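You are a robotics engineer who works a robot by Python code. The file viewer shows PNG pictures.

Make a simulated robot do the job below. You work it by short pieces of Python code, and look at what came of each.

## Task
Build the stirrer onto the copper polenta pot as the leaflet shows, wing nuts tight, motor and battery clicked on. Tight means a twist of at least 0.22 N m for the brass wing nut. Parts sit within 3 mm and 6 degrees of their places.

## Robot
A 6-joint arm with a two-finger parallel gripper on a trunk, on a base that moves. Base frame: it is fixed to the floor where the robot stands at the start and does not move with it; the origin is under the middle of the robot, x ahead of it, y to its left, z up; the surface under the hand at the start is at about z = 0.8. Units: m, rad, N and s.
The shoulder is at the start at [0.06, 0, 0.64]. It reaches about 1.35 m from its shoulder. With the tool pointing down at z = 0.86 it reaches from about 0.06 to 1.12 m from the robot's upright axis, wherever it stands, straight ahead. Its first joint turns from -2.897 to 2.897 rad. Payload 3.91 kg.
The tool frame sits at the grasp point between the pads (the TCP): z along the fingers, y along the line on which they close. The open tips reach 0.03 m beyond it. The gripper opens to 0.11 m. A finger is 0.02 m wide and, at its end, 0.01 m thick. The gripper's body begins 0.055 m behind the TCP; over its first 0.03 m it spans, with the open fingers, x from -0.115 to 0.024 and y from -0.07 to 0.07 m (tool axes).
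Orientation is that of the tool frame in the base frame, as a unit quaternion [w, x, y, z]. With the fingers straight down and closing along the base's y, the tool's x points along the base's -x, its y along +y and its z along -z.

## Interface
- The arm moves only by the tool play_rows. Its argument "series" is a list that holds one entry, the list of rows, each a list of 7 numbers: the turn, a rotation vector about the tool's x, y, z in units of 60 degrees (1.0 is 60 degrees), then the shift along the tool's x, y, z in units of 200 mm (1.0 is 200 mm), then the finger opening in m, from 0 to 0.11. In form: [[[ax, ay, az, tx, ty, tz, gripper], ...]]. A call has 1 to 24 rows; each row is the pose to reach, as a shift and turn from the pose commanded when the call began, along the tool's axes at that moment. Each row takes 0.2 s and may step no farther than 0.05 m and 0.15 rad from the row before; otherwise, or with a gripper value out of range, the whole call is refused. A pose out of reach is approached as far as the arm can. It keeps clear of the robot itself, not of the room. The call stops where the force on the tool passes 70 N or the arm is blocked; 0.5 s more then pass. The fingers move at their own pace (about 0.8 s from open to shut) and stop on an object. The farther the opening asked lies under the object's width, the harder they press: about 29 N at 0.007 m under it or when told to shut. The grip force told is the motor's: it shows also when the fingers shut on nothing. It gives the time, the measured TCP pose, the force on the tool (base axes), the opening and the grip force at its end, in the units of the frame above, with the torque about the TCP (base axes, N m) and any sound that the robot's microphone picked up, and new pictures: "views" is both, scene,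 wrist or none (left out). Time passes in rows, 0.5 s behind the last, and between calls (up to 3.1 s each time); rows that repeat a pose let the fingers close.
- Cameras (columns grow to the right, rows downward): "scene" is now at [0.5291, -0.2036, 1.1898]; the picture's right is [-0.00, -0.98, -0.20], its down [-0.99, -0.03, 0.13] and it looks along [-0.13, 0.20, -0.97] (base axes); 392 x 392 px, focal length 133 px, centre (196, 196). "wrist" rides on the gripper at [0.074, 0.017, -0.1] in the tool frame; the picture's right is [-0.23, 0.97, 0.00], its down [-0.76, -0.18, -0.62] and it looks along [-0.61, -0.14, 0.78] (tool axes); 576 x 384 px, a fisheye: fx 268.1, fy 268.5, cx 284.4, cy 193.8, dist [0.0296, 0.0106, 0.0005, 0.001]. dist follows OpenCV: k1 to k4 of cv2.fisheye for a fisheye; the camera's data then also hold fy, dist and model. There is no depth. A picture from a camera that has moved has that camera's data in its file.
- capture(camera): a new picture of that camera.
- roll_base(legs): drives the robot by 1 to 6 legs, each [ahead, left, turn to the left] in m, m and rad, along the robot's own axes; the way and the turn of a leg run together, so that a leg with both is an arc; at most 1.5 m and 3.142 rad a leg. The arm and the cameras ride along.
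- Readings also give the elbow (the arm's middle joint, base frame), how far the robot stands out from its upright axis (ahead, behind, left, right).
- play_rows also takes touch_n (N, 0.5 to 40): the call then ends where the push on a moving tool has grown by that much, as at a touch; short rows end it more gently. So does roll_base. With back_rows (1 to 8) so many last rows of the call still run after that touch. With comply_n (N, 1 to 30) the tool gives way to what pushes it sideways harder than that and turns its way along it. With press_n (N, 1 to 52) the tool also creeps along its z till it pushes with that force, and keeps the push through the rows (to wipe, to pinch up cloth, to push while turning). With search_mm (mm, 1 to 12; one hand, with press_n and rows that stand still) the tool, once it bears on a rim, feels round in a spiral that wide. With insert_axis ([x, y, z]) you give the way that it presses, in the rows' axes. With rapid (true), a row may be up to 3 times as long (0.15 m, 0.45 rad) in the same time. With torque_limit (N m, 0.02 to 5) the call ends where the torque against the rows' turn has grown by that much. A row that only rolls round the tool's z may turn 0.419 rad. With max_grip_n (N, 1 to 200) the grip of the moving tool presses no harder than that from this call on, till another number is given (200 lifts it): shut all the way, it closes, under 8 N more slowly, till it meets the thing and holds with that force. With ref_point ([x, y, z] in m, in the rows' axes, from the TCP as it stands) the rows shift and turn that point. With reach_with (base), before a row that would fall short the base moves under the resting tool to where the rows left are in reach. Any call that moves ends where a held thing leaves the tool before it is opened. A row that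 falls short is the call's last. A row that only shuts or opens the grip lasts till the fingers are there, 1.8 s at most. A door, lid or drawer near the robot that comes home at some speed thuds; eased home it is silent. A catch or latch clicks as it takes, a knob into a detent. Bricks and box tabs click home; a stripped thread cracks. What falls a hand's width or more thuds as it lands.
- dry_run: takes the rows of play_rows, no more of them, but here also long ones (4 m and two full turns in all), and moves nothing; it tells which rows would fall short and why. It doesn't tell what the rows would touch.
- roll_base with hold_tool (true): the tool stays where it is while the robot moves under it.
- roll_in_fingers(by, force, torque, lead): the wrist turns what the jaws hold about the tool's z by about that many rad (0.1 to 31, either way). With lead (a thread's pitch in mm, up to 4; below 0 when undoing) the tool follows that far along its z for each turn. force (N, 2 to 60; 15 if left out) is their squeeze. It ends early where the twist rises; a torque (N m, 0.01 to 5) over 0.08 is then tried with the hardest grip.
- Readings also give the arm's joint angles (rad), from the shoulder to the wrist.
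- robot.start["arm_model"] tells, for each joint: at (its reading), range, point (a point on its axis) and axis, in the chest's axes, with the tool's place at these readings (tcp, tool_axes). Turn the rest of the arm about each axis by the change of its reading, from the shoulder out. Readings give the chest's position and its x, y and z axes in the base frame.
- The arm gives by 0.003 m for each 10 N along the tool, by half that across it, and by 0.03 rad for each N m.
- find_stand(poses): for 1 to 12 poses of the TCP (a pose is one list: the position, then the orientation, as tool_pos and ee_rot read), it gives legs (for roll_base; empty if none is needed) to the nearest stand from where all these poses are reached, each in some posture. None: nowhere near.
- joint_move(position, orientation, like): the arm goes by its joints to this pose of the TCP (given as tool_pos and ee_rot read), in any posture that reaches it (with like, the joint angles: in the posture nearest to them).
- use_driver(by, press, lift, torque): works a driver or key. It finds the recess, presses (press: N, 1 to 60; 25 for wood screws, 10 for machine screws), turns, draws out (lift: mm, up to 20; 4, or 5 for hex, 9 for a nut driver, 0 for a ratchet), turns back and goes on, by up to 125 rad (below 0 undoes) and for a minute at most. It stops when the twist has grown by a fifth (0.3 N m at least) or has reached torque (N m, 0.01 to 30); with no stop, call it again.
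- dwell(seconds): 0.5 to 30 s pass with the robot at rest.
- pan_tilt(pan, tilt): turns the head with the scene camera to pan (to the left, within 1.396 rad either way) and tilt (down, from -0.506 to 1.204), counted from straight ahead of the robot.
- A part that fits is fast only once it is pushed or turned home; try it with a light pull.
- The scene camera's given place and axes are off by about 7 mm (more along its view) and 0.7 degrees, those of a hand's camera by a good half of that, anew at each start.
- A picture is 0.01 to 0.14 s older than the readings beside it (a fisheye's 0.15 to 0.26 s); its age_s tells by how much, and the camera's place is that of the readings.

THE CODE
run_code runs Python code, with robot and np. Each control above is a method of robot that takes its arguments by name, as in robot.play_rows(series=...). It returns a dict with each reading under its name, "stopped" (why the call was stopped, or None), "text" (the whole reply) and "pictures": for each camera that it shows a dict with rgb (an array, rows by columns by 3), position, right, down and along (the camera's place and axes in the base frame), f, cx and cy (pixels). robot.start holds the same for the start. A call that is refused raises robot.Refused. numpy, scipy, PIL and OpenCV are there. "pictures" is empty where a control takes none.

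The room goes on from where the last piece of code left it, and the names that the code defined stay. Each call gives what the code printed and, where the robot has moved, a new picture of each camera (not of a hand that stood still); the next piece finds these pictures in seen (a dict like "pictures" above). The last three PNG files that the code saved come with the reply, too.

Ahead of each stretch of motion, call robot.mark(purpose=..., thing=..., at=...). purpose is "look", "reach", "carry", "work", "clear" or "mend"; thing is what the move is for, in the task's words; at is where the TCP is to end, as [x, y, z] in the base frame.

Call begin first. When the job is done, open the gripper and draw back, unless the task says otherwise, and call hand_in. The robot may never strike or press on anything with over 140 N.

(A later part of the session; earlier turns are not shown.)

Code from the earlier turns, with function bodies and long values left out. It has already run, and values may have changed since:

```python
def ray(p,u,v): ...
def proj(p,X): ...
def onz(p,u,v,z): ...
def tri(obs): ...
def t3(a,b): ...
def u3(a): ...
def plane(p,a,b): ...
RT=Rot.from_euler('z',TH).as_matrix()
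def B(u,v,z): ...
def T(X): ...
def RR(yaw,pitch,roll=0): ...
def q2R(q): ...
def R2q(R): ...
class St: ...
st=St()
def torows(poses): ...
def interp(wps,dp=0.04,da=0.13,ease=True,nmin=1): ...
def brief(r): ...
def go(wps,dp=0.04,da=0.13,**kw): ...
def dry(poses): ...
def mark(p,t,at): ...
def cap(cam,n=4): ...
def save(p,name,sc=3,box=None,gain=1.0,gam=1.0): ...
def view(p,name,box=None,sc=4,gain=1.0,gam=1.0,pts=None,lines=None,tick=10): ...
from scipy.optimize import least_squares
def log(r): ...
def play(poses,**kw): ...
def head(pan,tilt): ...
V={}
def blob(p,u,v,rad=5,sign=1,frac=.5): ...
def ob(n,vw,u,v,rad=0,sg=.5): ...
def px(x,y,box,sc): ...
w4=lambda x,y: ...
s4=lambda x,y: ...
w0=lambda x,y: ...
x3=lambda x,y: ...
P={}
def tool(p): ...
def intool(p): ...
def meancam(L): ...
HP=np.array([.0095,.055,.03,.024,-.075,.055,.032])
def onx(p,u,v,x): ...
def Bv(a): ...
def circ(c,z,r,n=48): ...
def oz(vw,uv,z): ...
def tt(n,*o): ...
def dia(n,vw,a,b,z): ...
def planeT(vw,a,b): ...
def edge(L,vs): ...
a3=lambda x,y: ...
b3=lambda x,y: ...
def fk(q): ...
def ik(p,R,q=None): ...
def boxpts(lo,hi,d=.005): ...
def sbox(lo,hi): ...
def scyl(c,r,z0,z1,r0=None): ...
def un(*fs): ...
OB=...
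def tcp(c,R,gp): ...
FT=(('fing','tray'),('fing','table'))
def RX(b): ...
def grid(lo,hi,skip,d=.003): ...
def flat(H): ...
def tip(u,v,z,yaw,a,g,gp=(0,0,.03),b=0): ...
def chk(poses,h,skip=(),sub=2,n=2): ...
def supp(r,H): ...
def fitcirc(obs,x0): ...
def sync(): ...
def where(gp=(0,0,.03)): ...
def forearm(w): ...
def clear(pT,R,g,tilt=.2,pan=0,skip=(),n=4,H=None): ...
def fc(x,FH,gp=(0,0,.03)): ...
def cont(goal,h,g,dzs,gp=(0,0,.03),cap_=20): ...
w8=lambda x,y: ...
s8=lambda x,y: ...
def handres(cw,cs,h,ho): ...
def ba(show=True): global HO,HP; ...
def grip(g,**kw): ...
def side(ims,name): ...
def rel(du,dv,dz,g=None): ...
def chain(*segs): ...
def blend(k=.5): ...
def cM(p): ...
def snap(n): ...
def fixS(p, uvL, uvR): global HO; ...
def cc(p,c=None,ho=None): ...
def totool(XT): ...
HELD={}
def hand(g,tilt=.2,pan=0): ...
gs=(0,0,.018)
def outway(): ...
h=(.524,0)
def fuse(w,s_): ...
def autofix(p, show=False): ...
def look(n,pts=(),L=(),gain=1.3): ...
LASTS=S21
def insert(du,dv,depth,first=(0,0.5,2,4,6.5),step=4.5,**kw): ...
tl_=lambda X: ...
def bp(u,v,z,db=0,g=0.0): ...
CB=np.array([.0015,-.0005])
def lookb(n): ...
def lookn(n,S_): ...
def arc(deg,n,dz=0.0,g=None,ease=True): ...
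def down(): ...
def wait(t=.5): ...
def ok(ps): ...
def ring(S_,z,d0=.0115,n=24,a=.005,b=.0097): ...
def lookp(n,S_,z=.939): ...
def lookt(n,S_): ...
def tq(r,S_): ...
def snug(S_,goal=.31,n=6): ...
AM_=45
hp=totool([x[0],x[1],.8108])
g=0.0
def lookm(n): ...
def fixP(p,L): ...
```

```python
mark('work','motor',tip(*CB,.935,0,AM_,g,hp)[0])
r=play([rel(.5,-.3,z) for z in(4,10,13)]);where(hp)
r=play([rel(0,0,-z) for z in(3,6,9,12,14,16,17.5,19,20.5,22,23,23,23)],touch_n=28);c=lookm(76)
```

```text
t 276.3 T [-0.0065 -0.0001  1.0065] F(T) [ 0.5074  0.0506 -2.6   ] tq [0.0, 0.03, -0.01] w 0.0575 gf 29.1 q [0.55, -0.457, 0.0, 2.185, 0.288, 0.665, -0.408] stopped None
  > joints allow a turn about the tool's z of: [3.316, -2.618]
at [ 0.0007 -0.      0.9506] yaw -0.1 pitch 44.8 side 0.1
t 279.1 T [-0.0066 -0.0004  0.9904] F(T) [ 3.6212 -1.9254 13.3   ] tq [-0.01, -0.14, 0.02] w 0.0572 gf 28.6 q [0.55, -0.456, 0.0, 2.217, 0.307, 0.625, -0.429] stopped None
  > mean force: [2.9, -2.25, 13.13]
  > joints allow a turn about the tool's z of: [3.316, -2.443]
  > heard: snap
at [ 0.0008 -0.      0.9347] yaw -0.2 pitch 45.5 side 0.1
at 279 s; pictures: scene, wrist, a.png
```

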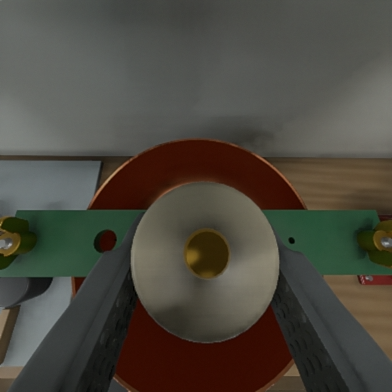

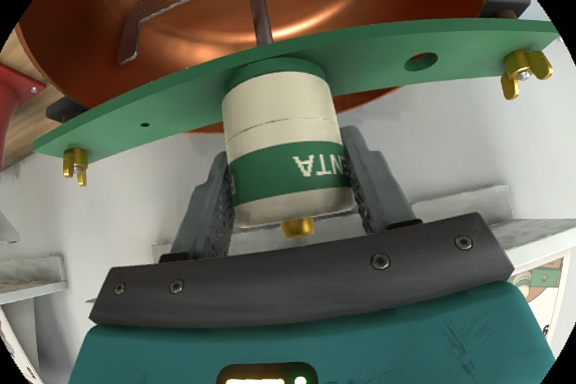

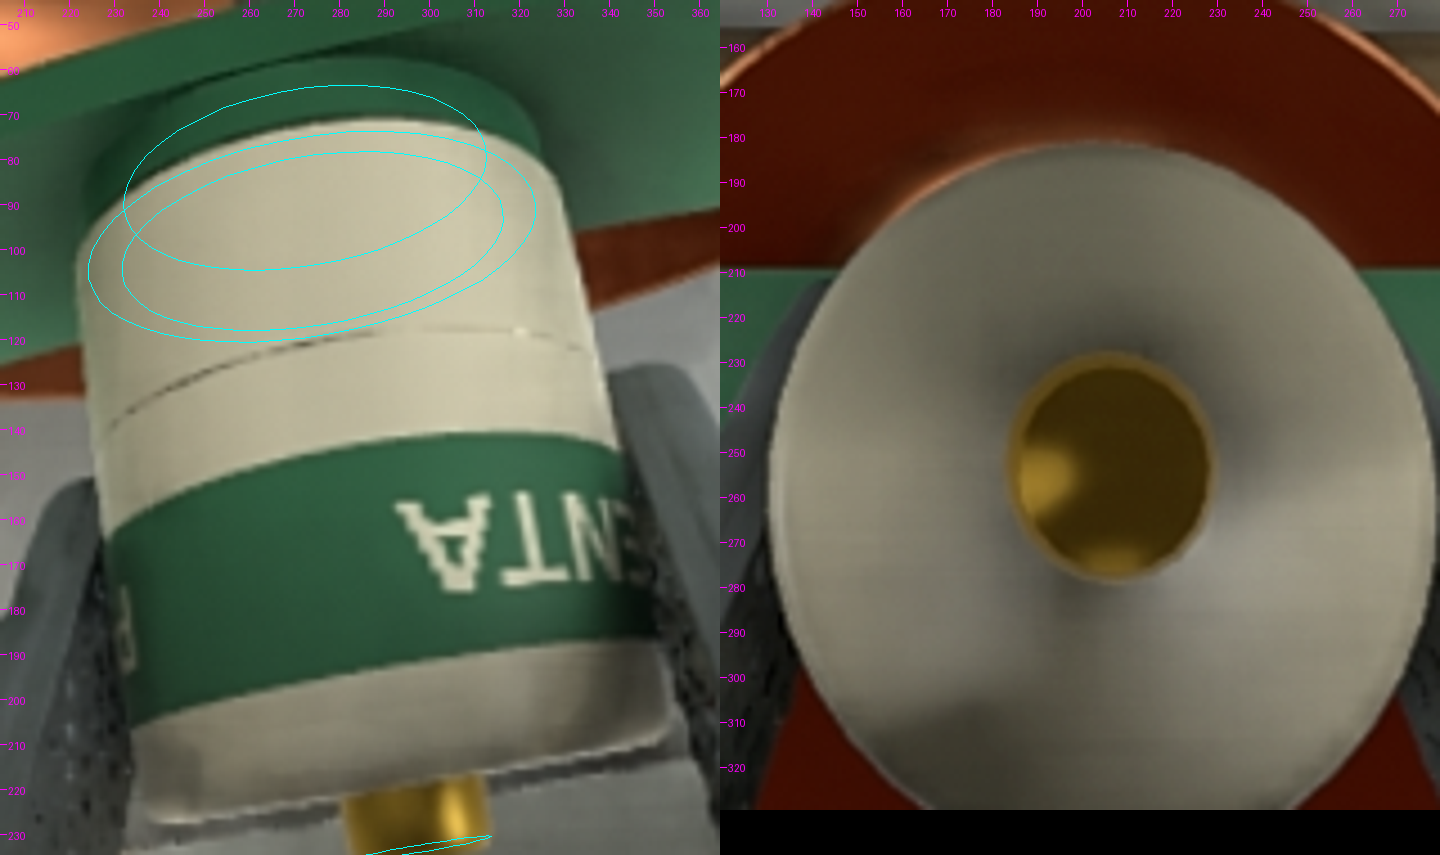

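```python
w,s=snap(77);print(st.r['text'][:1200]);print(where(hp),hp,FT,h,HELD.keys())
print(T(st.p),T(np.array(st.r['tool_pos'])))
view(cc(w),'a.png',None,2,tick=50);view(cc(s),'b.png',None,2.5,tick=50)
```

```text
time_s: 279.1
tool_pos: [0.4789, -0.2142, 0.9904]
ee_rot: [0.382, 0.138, 0.912, -0.057]
ft_force: [2.9, -2.9, 13.3]
mean force: [2.9, -2.25, 13.13]
torque: [-0.01, -0.14, 0.02]
width: 0.0572
grip_force: 28.6
joint angles: [0.55, -0.456, 0.0, 2.217, 0.307, 0.625, -0.429]
elbow: [-0.1261, 0.1156, 1.1942]
joints allow a turn about the tool's z of: [3.316, -2.443]
robot x, y, heading: [0.0009, -0.0003, -0.0]
stands out: [0.517, 0.305, 0.305, 0.305]
chest position: [0.0604, 0.0003, 0.6393]
chest axes: [[1.0, 0.0, -0.0006], [0.0, 1.0, -0.0001], [0.0006, 0.0001, 1.0]]
head pan, tilt: [-0.002, 0.524]
heard: snap
at [0.0006 0.0001 0.9347] yaw -0.1 pitch 45.5 side 0.0
[0.0006 0.0001 0.9347] [0.0344 0.     0.0447] (('fing', 'tray'), ('fing', 'table')) (0.524, 0) dict_keys(['w', 'pts'])
[-0.0065 -0.0001  0.984 ] [-0.0071  0.0001  0.9905]
at 279 s; pictures: a.png, b.png
```

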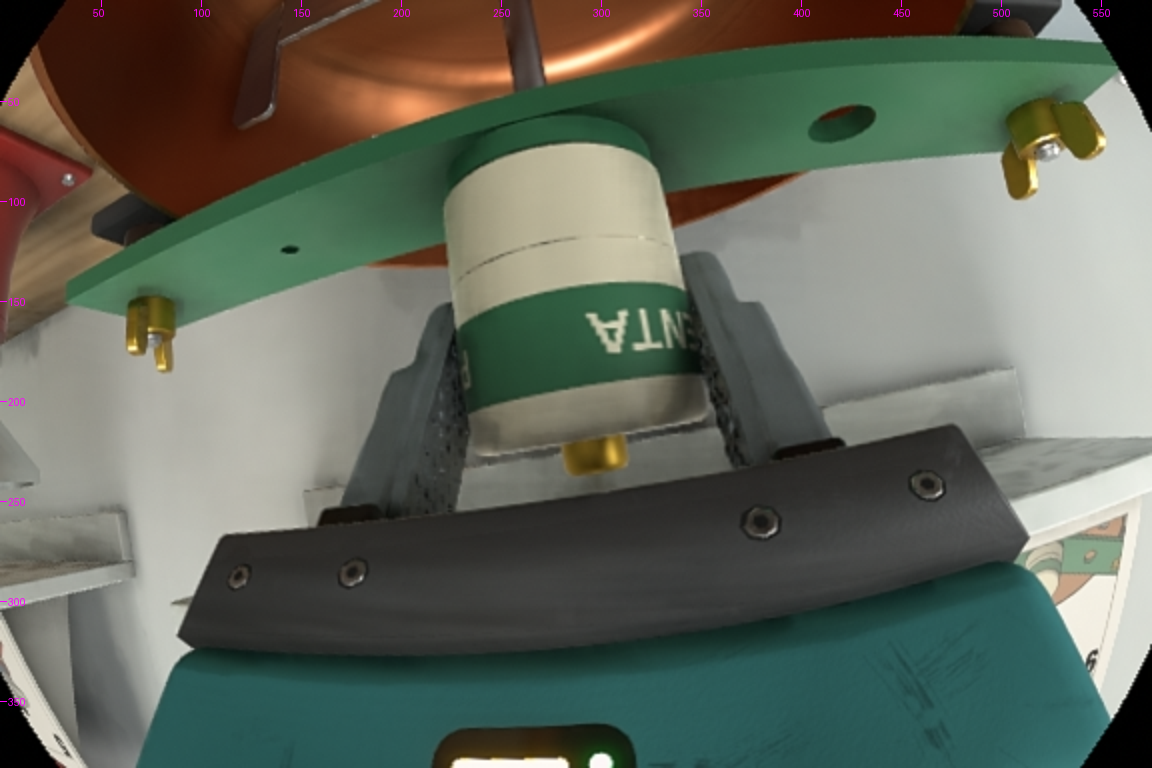

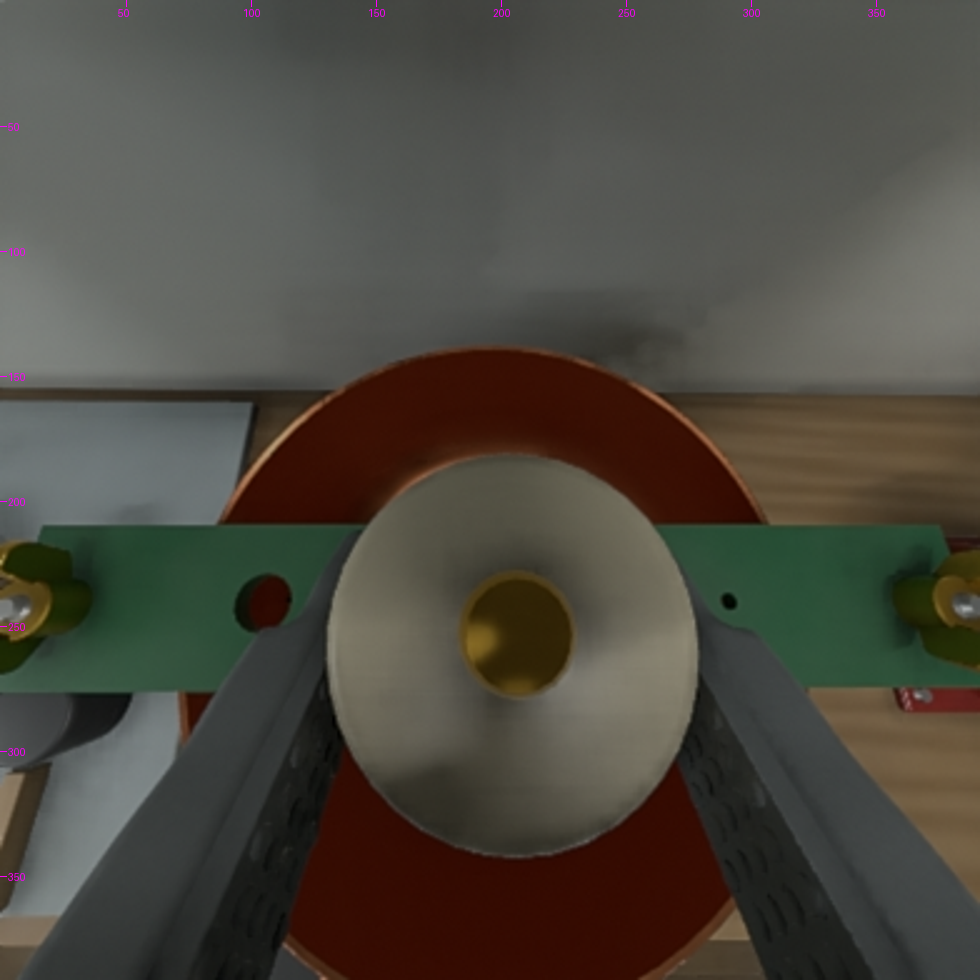

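```python
ps=[rel(0,0,3),rel(0,0,6),rel(0,0,7.5),rel(0,0,8.4),rel(0,0,8.4),rel(0,0,8.4),rel(0,0,8.4)]
mark('work','motor',ps[-1][0])
r=play(ps);print(r['text'][:700]);where(hp)
```

```text
t 280.6 T [-0.0062 -0.0004  0.9905] F(T) [-3.076  -1.5678 -9.9   ] tq [0.05, 0.05, 0.03] w 0.0573 gf 29.0 q [0.548, -0.454, 0.0, 2.211, 0.295, 0.639, -0.417] stopped None
  > mean force: [-2.18, -0.58, -9.22]
  > joints allow a turn about the tool's z of: [3.316, -2.618]
time_s: 280.6
tool_pos: [0.4792, -0.2143, 0.9905]
ee_rot: [0.376, 0.138, 0.915, -0.057]
ft_force: [-3.4, -0.6, -9.9]
mean force: [-2.18, -0.58, -9.22]
torque: [0.05, 0.05, 0.03]
width: 0.0573
grip_force: 29.0
joint angles: [0.548, -0.454, 0.0, 2.211, 0.295, 0.639, -0.417]
elbow: [-0.1276, 0.1144, 1.1942]
joints allow a turn about the tool's z of: [3.316, -2.618]
robot x, y, heading: [0.0008, -0.0003, -0.0]
stands out: [0.518, 0.305, 0.305, 0.305]
chest position: [0.0607, 0.0002, 0.6392]
chest axes: [[1.0, 0.0, -0.0011], [0.0, 1.0, 0.0002], [0.0011, -0.0002, 1.0]]
head pan, tilt: [-0.002, 0.524]
at [ 0.0007 -0.0005  0.9346] yaw -0.1 pitch 44.7 side -0.0
at 281 s; pictures: scene, wrist
```

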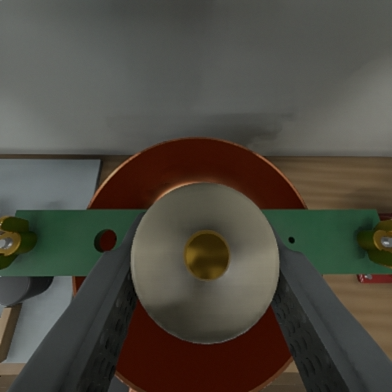

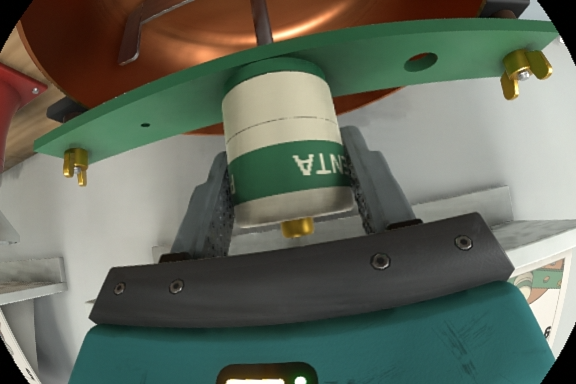

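```python
HM=dict(HELD);HELD.clear()
OB['motor']=un(scyl(CB,.0295,.934,1.004),scyl(CB,.008,1.0,1.014))
bt=P['batt']
for a in(42,45,50):
    for nm,ps_ in(('pick',tip(bt[0],bt[1],.831,0,a,.066,gs)),('place',tip(CB[0],CB[1],1.024,0,a,.048,gs)),('above',tip(CB[0],CB[1],1.045,0,a,.048,gs))):
        print(a,nm,clear(T(ps_[0]),ps_[1],ps_[2],*h,skip=(),n=5))
```

```text
42 pick [(3.4, 'fing', 'tray'), (9.0, 'fing', 'batt'), (9.4, 'fing', 'table'), (19.7, 'fing', 'cradle'), (35.4, 'head', 'thermo')]
42 place [(4.4, 'fing', 'motor'), (33.6, 'head', 'shelf'), (40.2, 'head', 'leaflet'), (41.6, 'fing', 'shelf'), (50.7, 'fing', 'paddle')]
42 above [(22.2, 'fing', 'motor'), (28.8, 'fing', 'shelf'), (45.2, 'head', 'leaflet'), (45.5, 'fing', 'leaflet'), (53.2, 'head', 'shelf')]
45 pick [(3.4, 'fing', 'tray'), (9.0, 'fing', 'batt'), (9.4, 'fing', 'table'), (18.8, 'fing', 'cradle'), (36.0, 'wcam', 'cradle')]
45 place [(4.4, 'fing', 'motor'), (36.8, 'head', 'shelf'), (41.3, 'fing', 'shelf'), (44.7, 'head', 'leaflet'), (50.8, 'fing', 'paddle')]
45 above [(22.3, 'fing', 'motor'), (28.3, 'fing', 'shelf'), (45.1, 'fing', 'leaflet'), (49.7, 'head', 'leaflet'), (55.7, 'head', 'shelf')]
50 pick [(3.6, 'fing', 'tray'), (9.0, 'fing', 'batt'), (9.6, 'fing', 'table'), (17.1, 'fing', 'cradle'), (29.2, 'wcam', 'table')]
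50 place [(4.6, 'fing', 'motor'), (40.4, 'fing', 'shelf'), (42.2, 'head', 'shelf'), (51.0, 'fing', 'paddle'), (52.1, 'head', 'leaflet')]
50 above [(22.5, 'fing', 'motor'), (27.8, 'fing', 'shelf'), (44.6, 'fing', 'leaflet'), (57.2, 'head', 'leaflet'), (60.0, 'head', 'shelf')]
at 281 s; pictures: none, as the robot has not moved
```

```python
def best(XT,n=8,size=.05):
    o=[]
    for k,p in V.items():
        try: c=cc(p)
        except Exception as e: continue
        X=Bv(np.array(XT));d=X-c['position']
        if d@c['along']<=0: continue
        uv=proj(c,X);H_,W_=p['rgb'].shape[:2]
        if 15<uv[0]<W_-15 and 15<uv[1]<H_-15: o.append((round(c['f']*size/np.linalg.norm(d)),k,uv.round().tolist(),T(c['position']).round(2).tolist()))
    return sorted(o)[::-1][:n]
for nm,X in(('leaf',(.12,.0,1.2)),('batt',P['batt']),('thermo',P['thermo']),('funnel',P['funnel'])):
    print(nm);[print('  ',x) for x in best(X,12)]
```

```text
leaf
   (165, 'S1', [361.0, 162.0], [0.09, 0.02, 1.22])
   (35, 'W3', [325.0, 278.0], [-0.25, 0.02, 1.12])
   (35, 'S3', [198.0, 189.0], [-0.06, 0.0, 1.25])
   (34, 'W49', [332.0, 368.0], [-0.09, -0.26, 1.0])
   (34, 'W44', [375.0, 353.0], [-0.04, 0.29, 0.97])
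   (34, 'W43', [375.0, 352.0], [-0.04, 0.29, 0.97])
   (23, 'W45', [415.0, 287.0], [0.01, 0.54, 0.97])
   (20, 'W26', [373.0, 364.0], [0.01, 0.6, 0.89])
   (19, 'W46', [413.0, 329.0], [0.05, 0.65, 0.88])
   (18, 'W48', [402.0, 333.0], [0.03, 0.65, 0.88])
   (18, 'W47', [416.0, 339.0], [0.05, 0.65, 0.86])
   (17, 'W40', [268.0, 323.0], [-0.13, 0.68, 0.87])
batt
   (63, 'W71', [72.0, 193.0], [-0.19, 0.43, 0.88])
   (60, 'W6', [199.0, 273.0], [0.13, 0.35, 0.93])
   (59, 'W7', [197.0, 270.0], [0.13, 0.35, 0.92])
   (56, 'W70', [107.0, 177.0], [-0.23, 0.43, 0.9])
   (53, 'W33', [401.0, 280.0], [-0.14, 0.48, 0.95])
   (51, 'W34', [391.0, 264.0], [-0.14, 0.48, 0.97])
   (51, 'W32', [392.0, 259.0], [-0.14, 0.48, 0.97])
   (49, 'W42', [379.0, 26.0], [-0.06, 0.03, 0.98])
   (49, 'W41', [378.0, 24.0], [-0.06, 0.03, 0.99])
   (48, 'W5', [268.0, 168.0], [0.11, 0.37, 1.03])
   (44, 'W65', [177.0, 206.0], [-0.0, 0.56, 0.89])
   (42, 'W66', [230.0, 224.0], [0.04, 0.56, 0.87])
thermo
   (95, 'W6', [259.0, 330.0], [0.13, 0.35, 0.93])
   (91, 'W7', [255.0, 330.0], [0.13, 0.35, 0.92])
   (86, 'W61', [466.0, 17.0], [-0.11, 0.23, 0.98])
   (86, 'W60', [467.0, 20.0], [-0.12, 0.23, 0.98])
   (75, 'W59', [456.0, 50.0], [-0.13, 0.2, 0.98])
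   (72, 'W31', [450.0, 98.0], [-0.13, 0.17, 0.97])
   (72, 'W30', [451.0, 98.0], [-0.13, 0.17, 0.97])
   (71, 'W15', [27.0, 147.0], [-0.06, 0.42, 0.97])
   (69, 'W5', [325.0, 162.0], [0.11, 0.37, 1.03])
   (66, 'W58', [434.0, 23.0], [-0.14, 0.2, 1.01])
   (66, 'W29', [432.0, 54.0], [-0.13, 0.17, 1.01])
   (65, 'W28', [433.0, 50.0], [-0.13, 0.17, 1.01])
funnel
   (136, 'W16', [106.0, 26.0], [-0.02, 0.41, 0.97])
   (115, 'W6', [51.0, 248.0], [0.13, 0.35, 0.93])
   (111, 'W7', [53.0, 260.0], [0.13, 0.35, 0.92])
   (107, 'W15', [157.0, 68.0], [-0.06, 0.42, 0.97])
   (85, 'S65', [285.0, 100.0], [0.04, 0.42, 0.94])
   (78, 'W5', [195.0, 95.0], [0.11, 0.37, 1.03])
   (69, 'S71', [313.0, 80.0], [-0.05, 0.42, 0.94])
   (68, 'W65', [260.0, 241.0], [-0.0, 0.56, 0.89])
   (68, 'W45', [333.0, 72.0], [0.01, 0.54, 0.97])
   (67, 'W66', [294.0, 270.0], [0.04, 0.56, 0.87])
   (66, 'W33', [550.0, 205.0], [-0.14, 0.48, 0.95])
   (64, 'W34', [528.0, 188.0], [-0.14, 0.48, 0.97])
at 281 s; pictures: none, as the robot has not moved
```

```python
view(V['S3'],'a.png',(40,80,360,300),4,tick=0)
side([view(V['W71'],'b.png',(0,110,220,330),3.5,tick=20).rotate(180),view(V['W6'],'b.png',(0,164,330,384),3.5,tick=20)],'b.png')
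side([view(V['W66'],'c.png',(190,160,350,330),4.5,tick=20).rotate(180),view(V['W70'],'c.png',(60,140,300,330),4,tick=20).rotate(180)],'c.png')
```

```text
at 281 s; pictures: a.png, b.png, c.png
```

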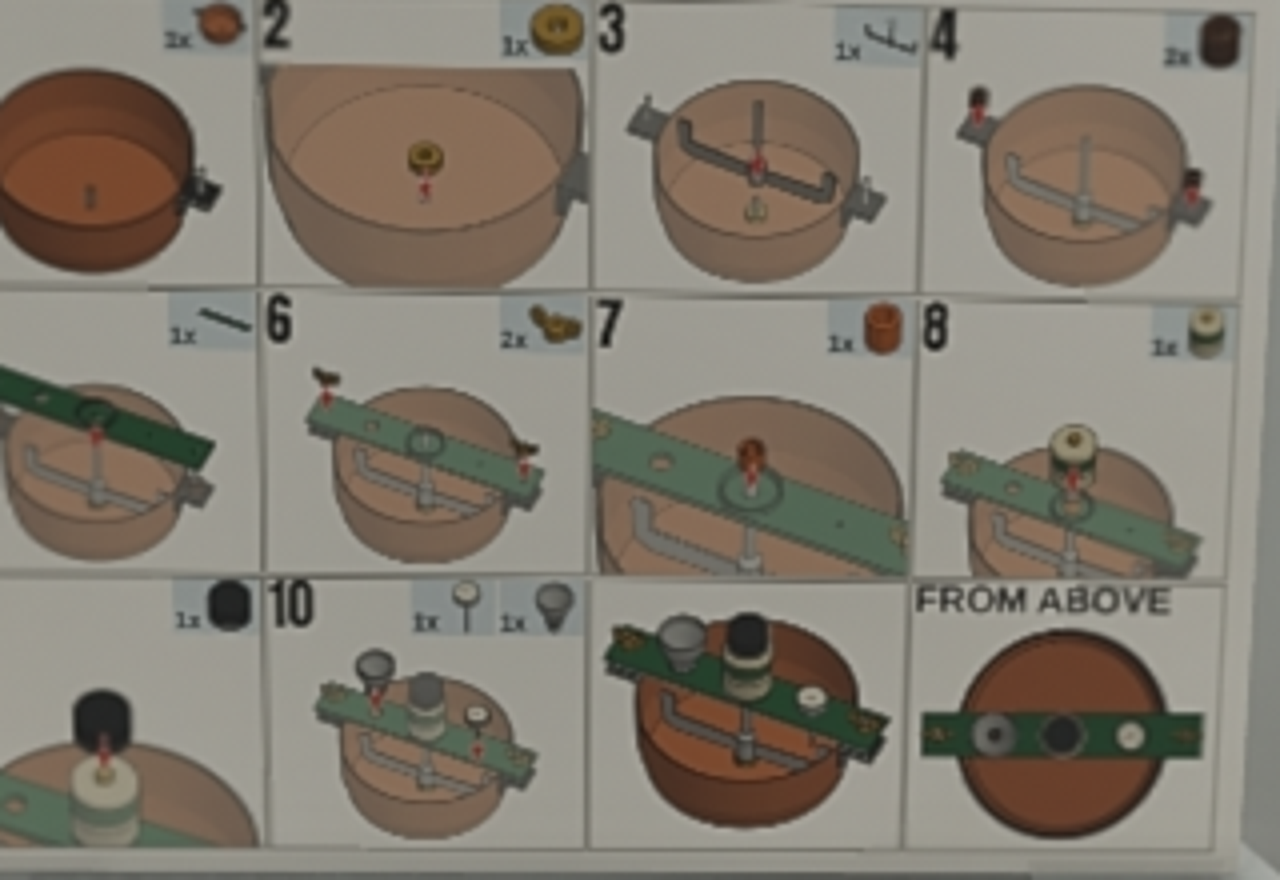

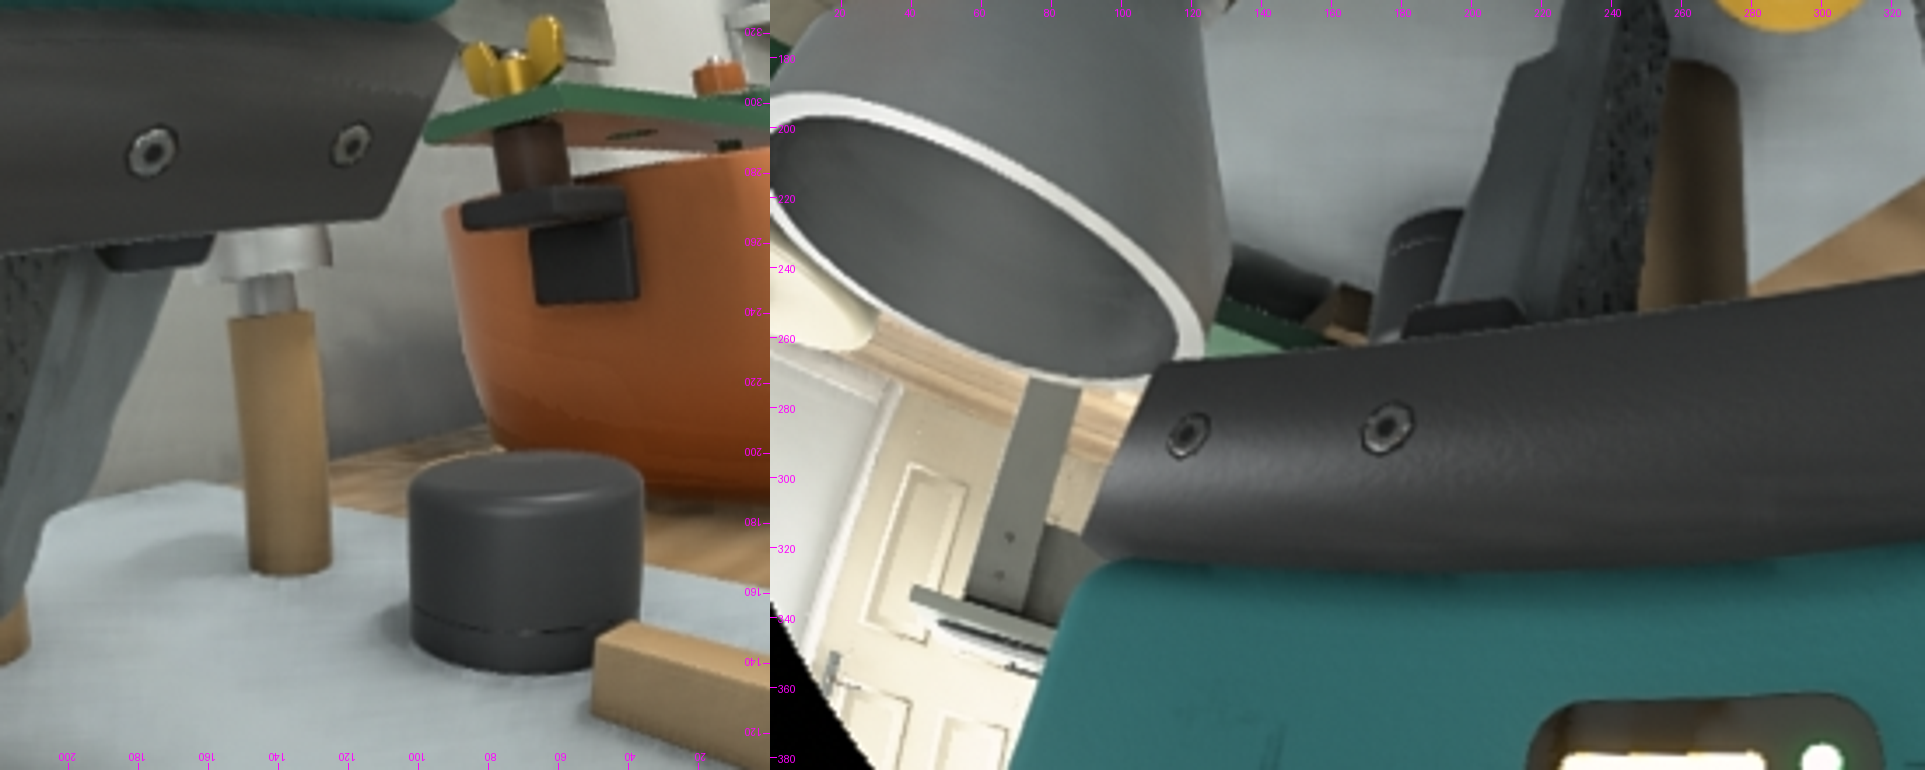

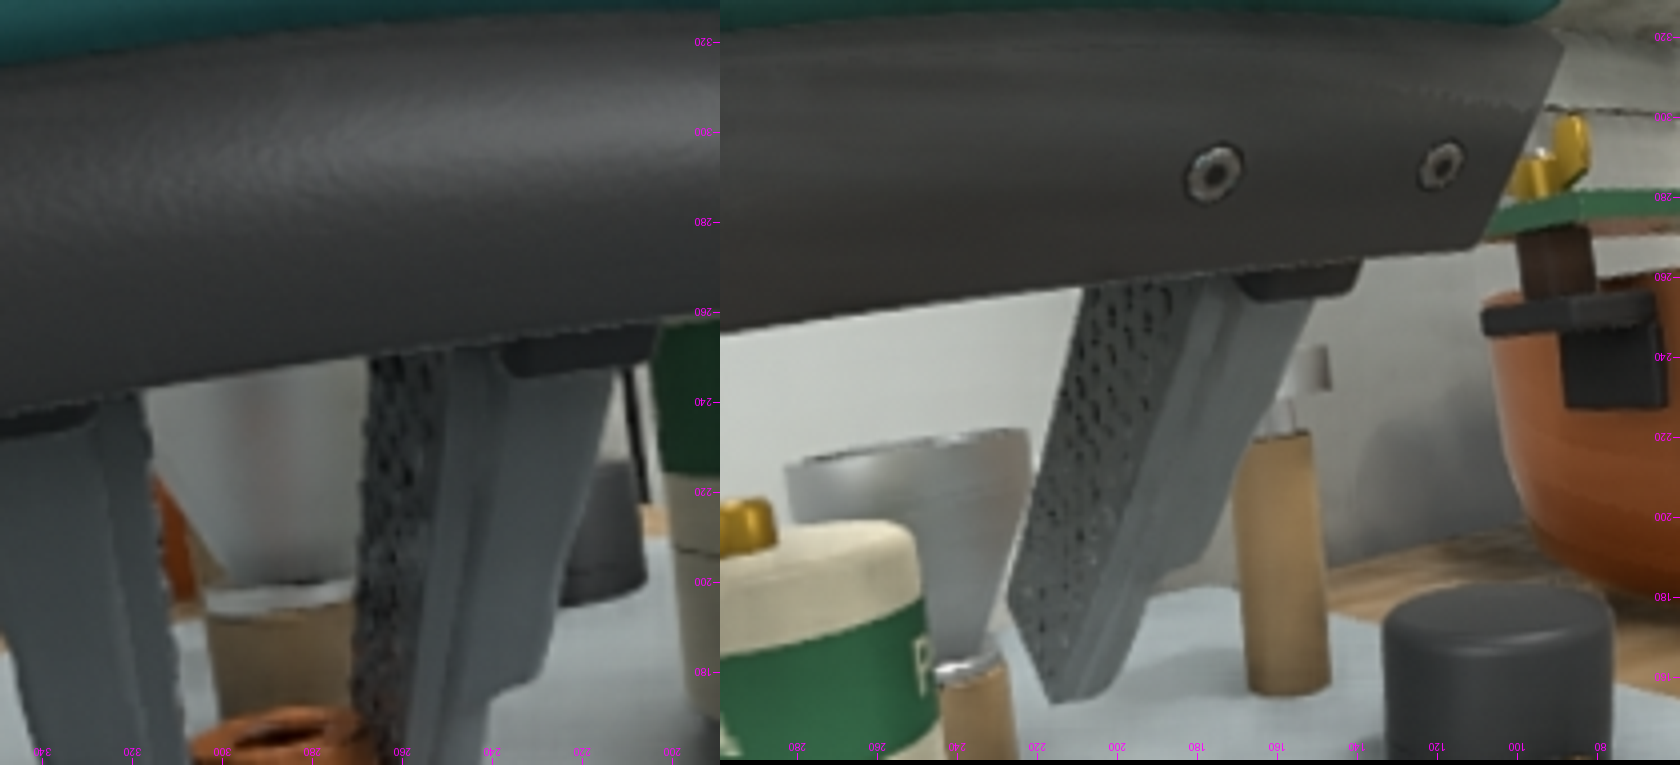

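```python
g0=where(gs)
p0=(st.p.copy(),st.R.copy(),st.g)
relz=[rel(0,0,-1.8),rel(0,0,-3.4),rel(0,0,-3.4),rel(0,0,-3.4,.074)]
st.p,st.R,st.g=relz[-1]
ps=chain(([tip(-.03,0,1.012,0,45,.074,gs)],dict(dp=.02)),)
ps=interp([tip(-.034,0,1.016,0,45,.074,gs),tip(-.055,.03,1.03,0,45,.074,gs),tip(-.085,.2,.99,0,45,.07,gs),tip(-.095,.255,.93,0,45,.068,gs),tip(bt[0]-.018,bt[1],.857,0,45,.068,gs)],dp=.036)
chk(ps,h);st.p,st.R,st.g=p0;print(ok(ps))
```

```text
at [ 0.0064 -0.0005  0.9777] yaw -0.1 pitch 44.7 side -0.0
13 rows; clearance [(7.2, 'fing', 'motor', 0), (11.9, 'fing', 'batt', 12), (21.6, 'head', 'shelf', 0), (24.5, 'fing', 'cradle', 12), (55.3, 'fing', 'bridge', 9)]
True
at 281 s; pictures: scene, wrist
```

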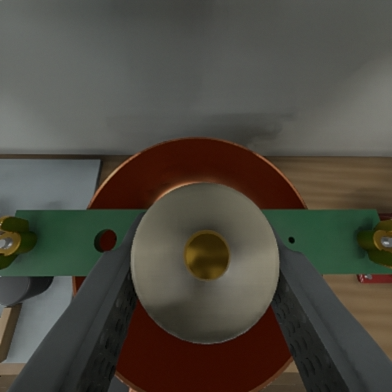

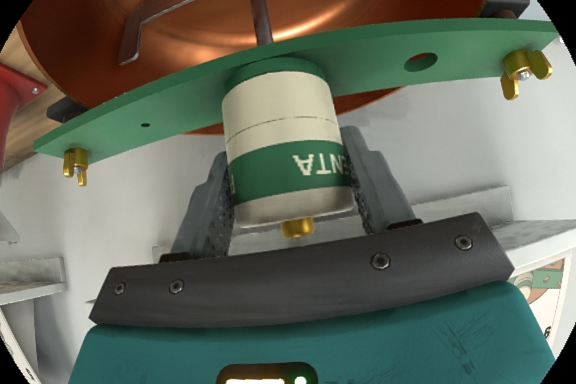

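```python
mark('clear','motor',relz[-1][0]);r=play(relz)
if not r['stopped'] and r['width']>.068 and 'pop' not in r['text']:
    mark('reach','battery',ps[-1][0]);r=play(ps);wait();w,s=snap(78);where(gs)
    L=[circ(bt,z,.02375) for z in(.811,.841)]
    view(cc(w),'a.png',(180,20,420,260),4,lines=L,tick=20);view(cc(s),'b.png',(80,60,320,300),4,lines=L,tick=20)
```

```text
t 281.7 T [-0.0072  0.0001  0.9891] F(T) [-0.2284 -0.279  -0.7   ] tq [-0.02, -0.01, 0.0] w 0.0744 gf 0.0 q [0.548, -0.454, 0.0, 2.213, 0.295, 0.637, -0.417] stopped None
  > mean force: [-0.12, -0.37, -0.3]
  > joints allow a turn about the tool's z of: [3.316, -2.618]
t 284.8 T [-0.096   0.2621  0.8694] F(T) [0.  0.  1.4] tq [-0.03, 0.06, 0.0] w 0.0685 gf 0.0 q [-0.37, -0.476, 0.0, 2.452, -0.796, 0.658, 1.185] stopped None
  > joints allow a turn about the tool's z of: [1.745, -4.189]
at [-0.083   0.262   0.8574] yaw 0.0 pitch 45.1 side 0.1
at 285 s; pictures: scene, wrist, a.png, b.png
```

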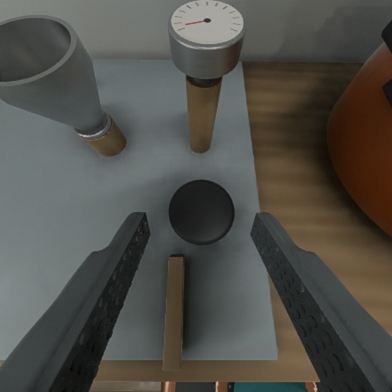

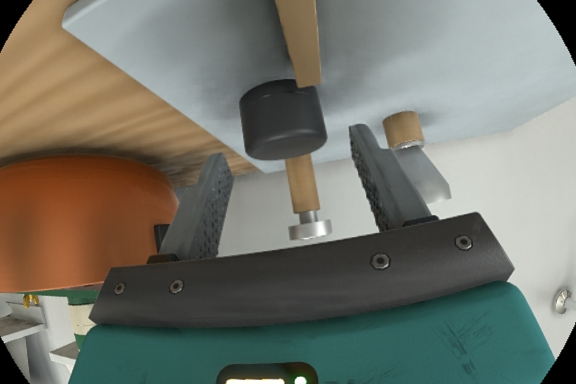

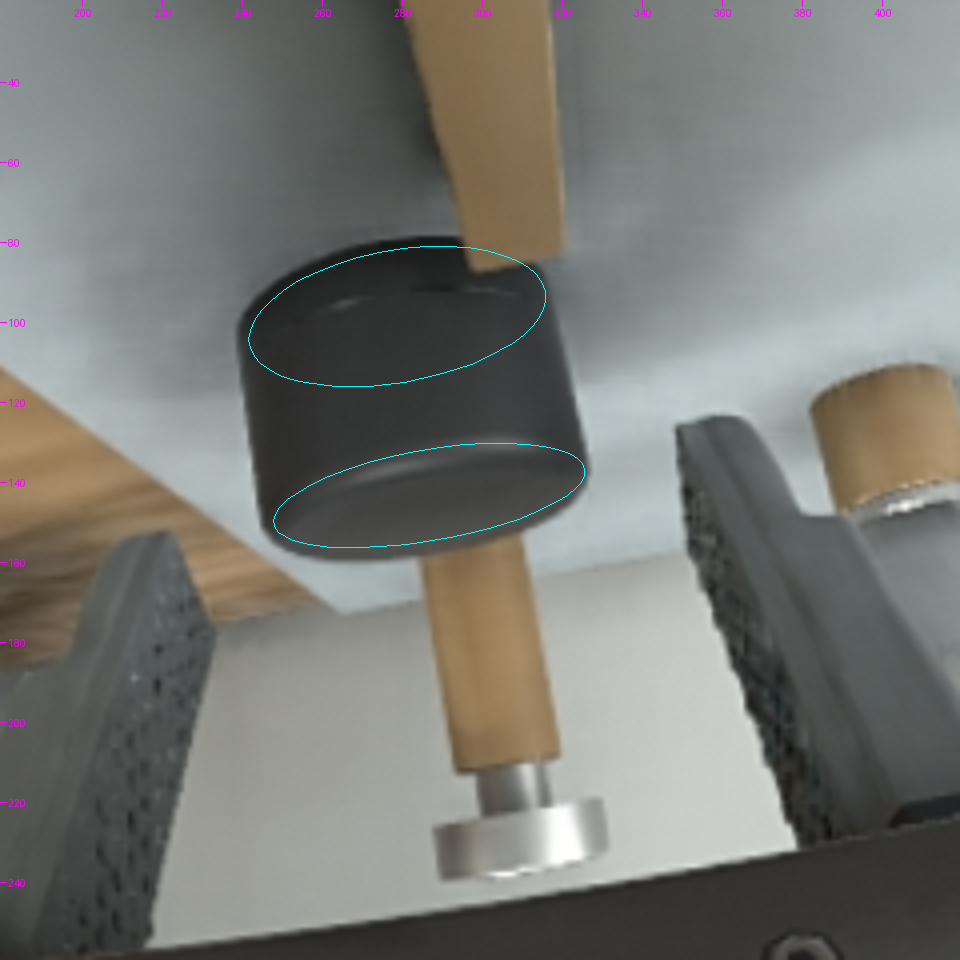

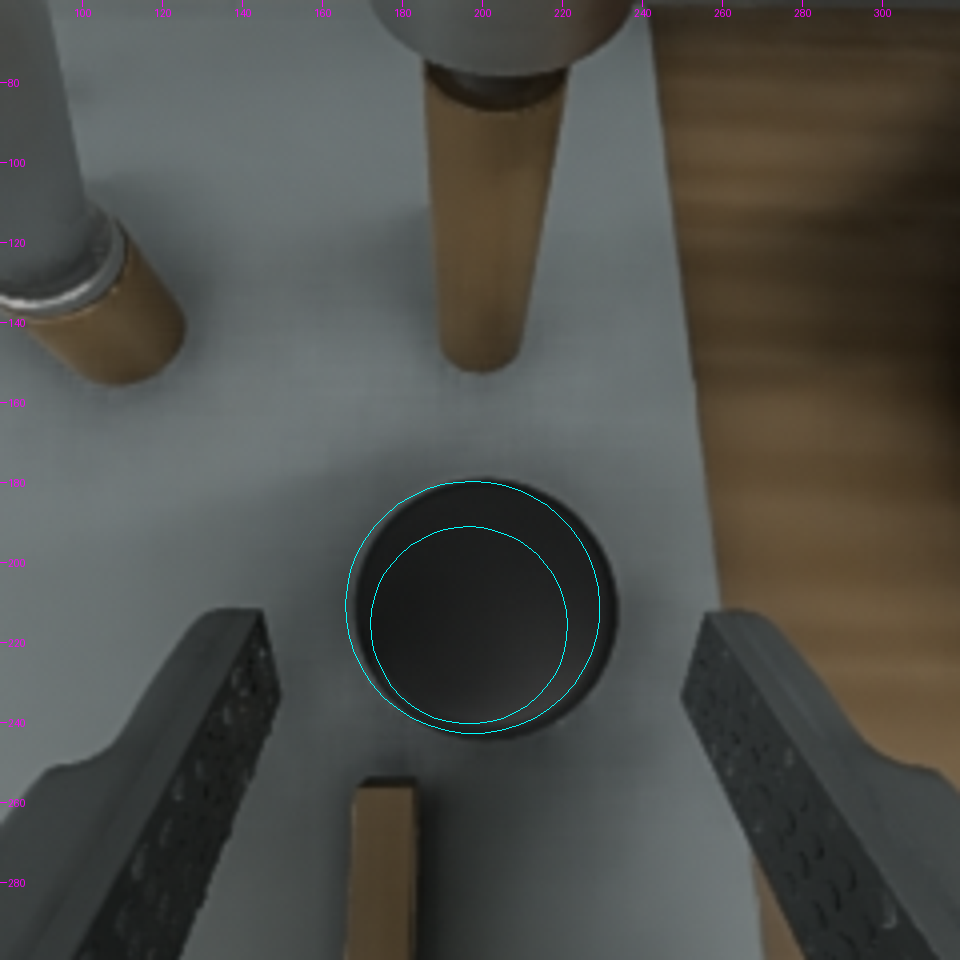

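```python
bS=(80,60);bW=(180,20)
print(HP,fixS(s,px(262,610,bS,4),px(707,612,bS,4)))
print(LASTS.get('ho'))
cS=px((357+619)/2,(477+740)/2,bS,4)
for z in(.838,.841):print(oz(s,cS,z),oz(s,px(357,608,bS,4),z)-oz(s,px(619,608,bS,4),z))
tt('bt',(s,cS),(w,px((262+591)/2,(522+468)/2,bW,4)))
print(oz(w,px((238+556)/2,(338+292)/2,bW,4),.811))
view(cc(s),'a.png',(0,0,260,170),6,tick=10)
view(cc(w),'b.png',(270,90,470,260),6,tick=10)
```

```text
[ 0.0094  0.0562  0.0302  0.0233 -0.0642  0.0466  0.0256] [-0.0012 -0.0036]
[-0.0046 -0.0009]
[-0.0647  0.2608  0.838 ] [-0.0002  0.0502  0.    ]
[-0.0652  0.2609  0.841 ] [-0.0002  0.0487  0.    ]
bt [-0.0651  0.2612  0.8406] [[-0.4, -0.0], [-0.5, 0.1]]
[-0.066  0.262  0.811]
at 285 s; pictures: a.png, b.png
```

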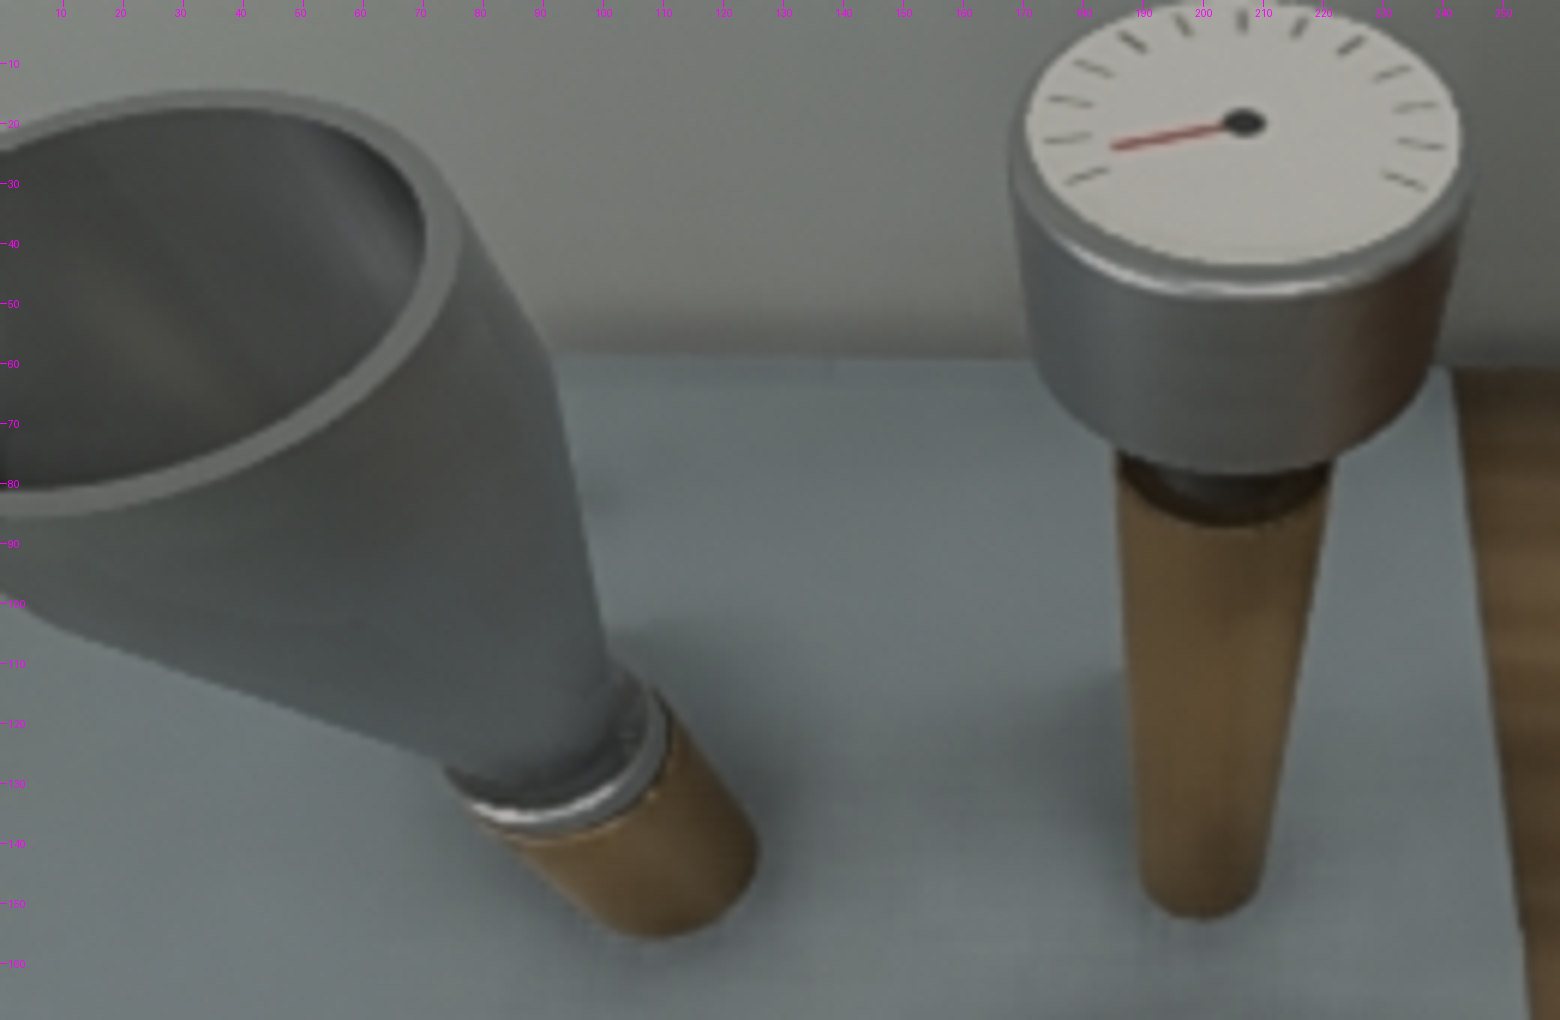

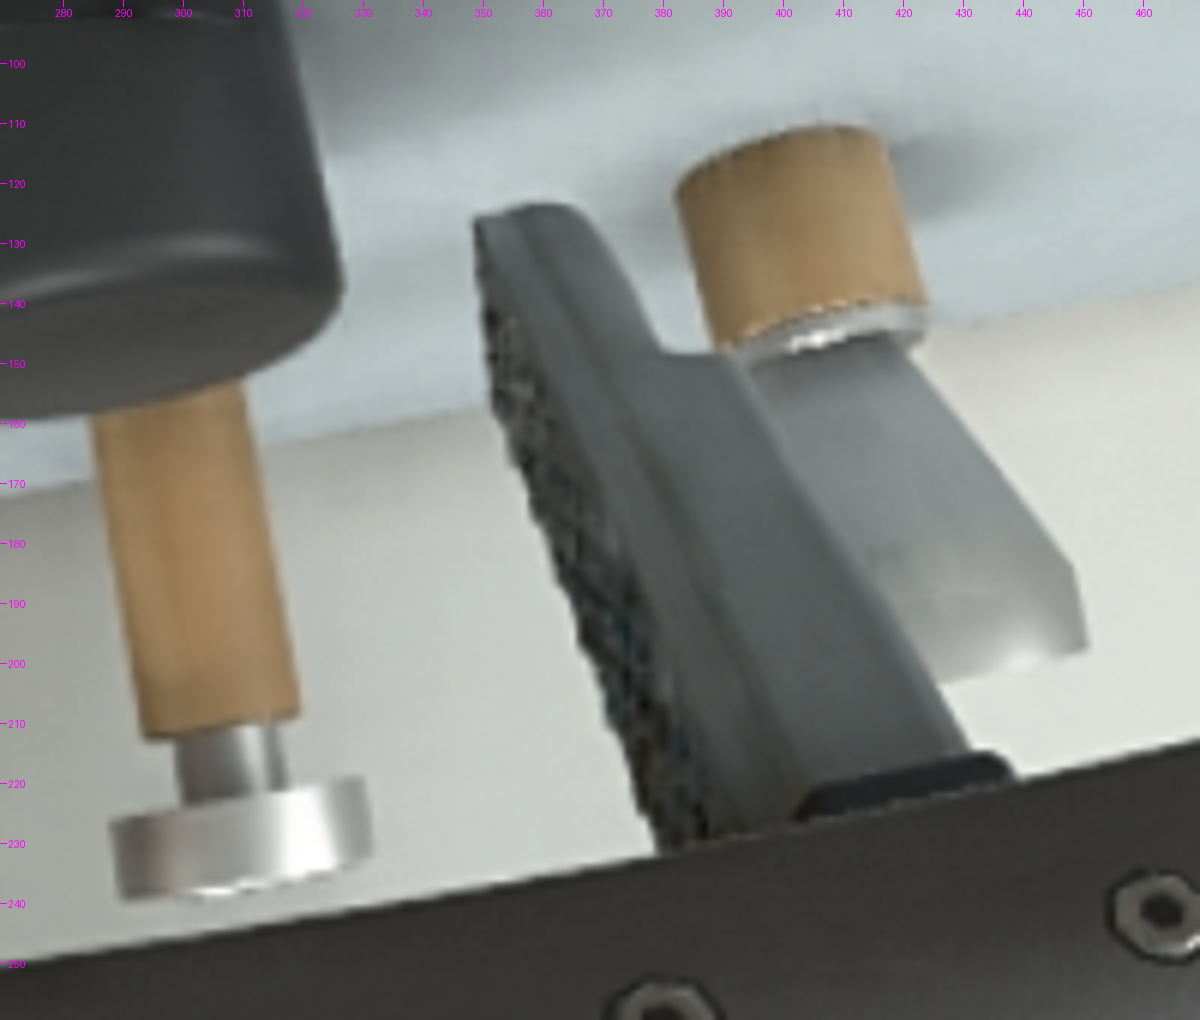

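```python
b2=(270,90)
th=tt('dial top',(s,px(1243,126,(0,0),6)),(w,px((120+375)/2,(902+855)/2,b2,6)))
def onu(vw,uv,u):
    c=cc(vw);d=RT.T@ray(c,*uv);o=T(c['position']);return o+d*(u-o[0])/d[0]
def onax(vw,uv,c0):
    c=cc(vw);d=RT.T@ray(c,*uv);o=T(c['position']);t=((np.array(c0[:2])-o[:2])@d[:2])/(d[:2]@d[:2]);X=o+t*d;return round(X[2],4),round(float(np.hypot(*(X[:2]-c0[:2]))),4)
for nm,q in(('top',((120,902),(375,855))),('dial bot',((108,820),(363,775))),('neck bot',((172,738),(280,720))),('tube top',((141,740),(301,714)))):
    a,b=[onu(w,px(*x,b2,6),th[0]) for x in q];print(nm,(a+b)/2,np.linalg.norm(a-b))
print('tube base',oz(s,px(1201,862,(0,0),6),.811))
fb=tt('fun base',(s,px(668,850,(0,0),6)),(w,px((674+888)/2,(197+150)/2,b2,6)))
print(oz(w,px((674+888)/2,(197+150)/2,b2,6),.811))
for nm,q in(('rim',(1089,648)),('band',(1073,567)),('cone bot',(908,358)),('collar top',(931,335)),('collar bot',(927,308))):print(nm,onax(w,px(*q,b2,6),fb))
pts=[px(*q,(0,0),6) for q in((0,152),(100,120),(210,107),(330,128),(400,175),(426,235),(405,310),(330,395),(200,463),(80,488),(5,491))]
for z in(.888,.890,.892):
    X=np.array([oz(s,q,z) for q in pts]);o=least_squares(lambda c:np.hypot(X[:,0]-c[0],X[:,1]-c[1])-c[2],[.016,.36,.026]);print(z,o.x,np.abs(o.fun).max())
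```

```text
dial top [0.014  0.2608 0.9015] [[-0.2, -0.0], [-0.1, 0.0]]
top [0.014  0.2608 0.9016] 0.037507156031503744
dial bot [0.014  0.261  0.8897] 0.037488755964760284
neck bot [0.014  0.2614 0.8797] 0.01585675532339178
tube top [0.014  0.2607 0.8793] 0.02349888056358728
tube base [0.0165 0.2609 0.811 ]
fun base [0.0187 0.3616 0.8107] [[-0.6, -0.1], [-0.6, -0.2]]
[0.0186 0.3621 0.811 ]
rim (np.float64(0.8915), 0.0296)
band (np.float64(0.8797), 0.0296)
cone bot (np.float64(0.844), 0.0123)
collar top (np.float64(0.8415), 0.0166)
collar bot (np.float64(0.8374), 0.017)
0.888 [0.0216 0.3652 0.0272] 0.0003806551517108424
0.89 [0.0176 0.3613 0.0261] 0.0003657325601792438
0.892 [0.0136 0.3574 0.0251] 0.00035081007024493835
at 285 s; pictures: none, as the robot has not moved
```

```python
bt=np.array([-.0653,.2613,.843]);P['batt']=bt;P['thermo']=np.array([.0148,.2608,.9015]);P['funnel']=np.array([.0176,.3613,.8905])
OB['batt']=scyl(bt,.025,.811,.843)
off=T(st.p+st.R@np.array(gs))-where(gs);print(off)
ps=interp([tip(bt[0]+.001,bt[1],.831,0,45,.068,gs)],dp=.016);chk(ps,h)
mark('reach','battery',ps[-1][0]);r=play(ps)
if not r['stopped']:
    where(gs);r=grip(0,max_grip_n=200);w,s=snap(79);where(gs)
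    s['ho']=V['S78']['ho'];L=[circ(bt,z,.025) for z in(.811,.840)]
    side([view(cc(w),'a.png',(200,60,380,240),4.5,lines=L,tick=20),view(cc(s),'b.png',(110,130,290,310),4.5,lines=L,tick=20,gain=1.5)],'a.png')
```

```text
at [-0.083   0.262   0.8574] yaw 0.0 pitch 45.1 side 0.1
[ 0.0024 -0.0004 -0.0004]
3 rows; clearance [(8.8, 'fing', 'batt', 0), (17.7, 'fing', 'cradle', 2)]
t 286.4 T [-0.0787  0.2611  0.8423] F(T) [-0.4118 -0.0213  0.4   ] tq [-0.03, 0.03, 0.02] w 0.0685 gf 0.0 q [-0.332, -0.428, 0.0, 2.473, -0.85, 0.583, 1.234] stopped None
  > joints allow a turn about the tool's z of: [1.745, -4.189]
at [-0.0659  0.2611  0.8296] yaw 0.0 pitch 45.1 side 0.1
t 287.3 T [-0.0771  0.261   0.843 ] F(T) [ 0.0956  0.0292 -0.3   ] tq [-0.01, 0.01, -0.02] w 0.0489 gf 28.4 q [-0.332, -0.426, 0.0, 2.473, -0.848, 0.585, 1.232] stopped None
  > mean force: [-0.25, 0.04, 0.4]
  > joints allow a turn about the tool's z of: [1.745, -4.189]
at [-0.0642  0.2615  0.831 ] yaw -0.0 pitch 45.0 side 0.1
at 287 s; pictures: scene, wrist, b.png, a.png
```

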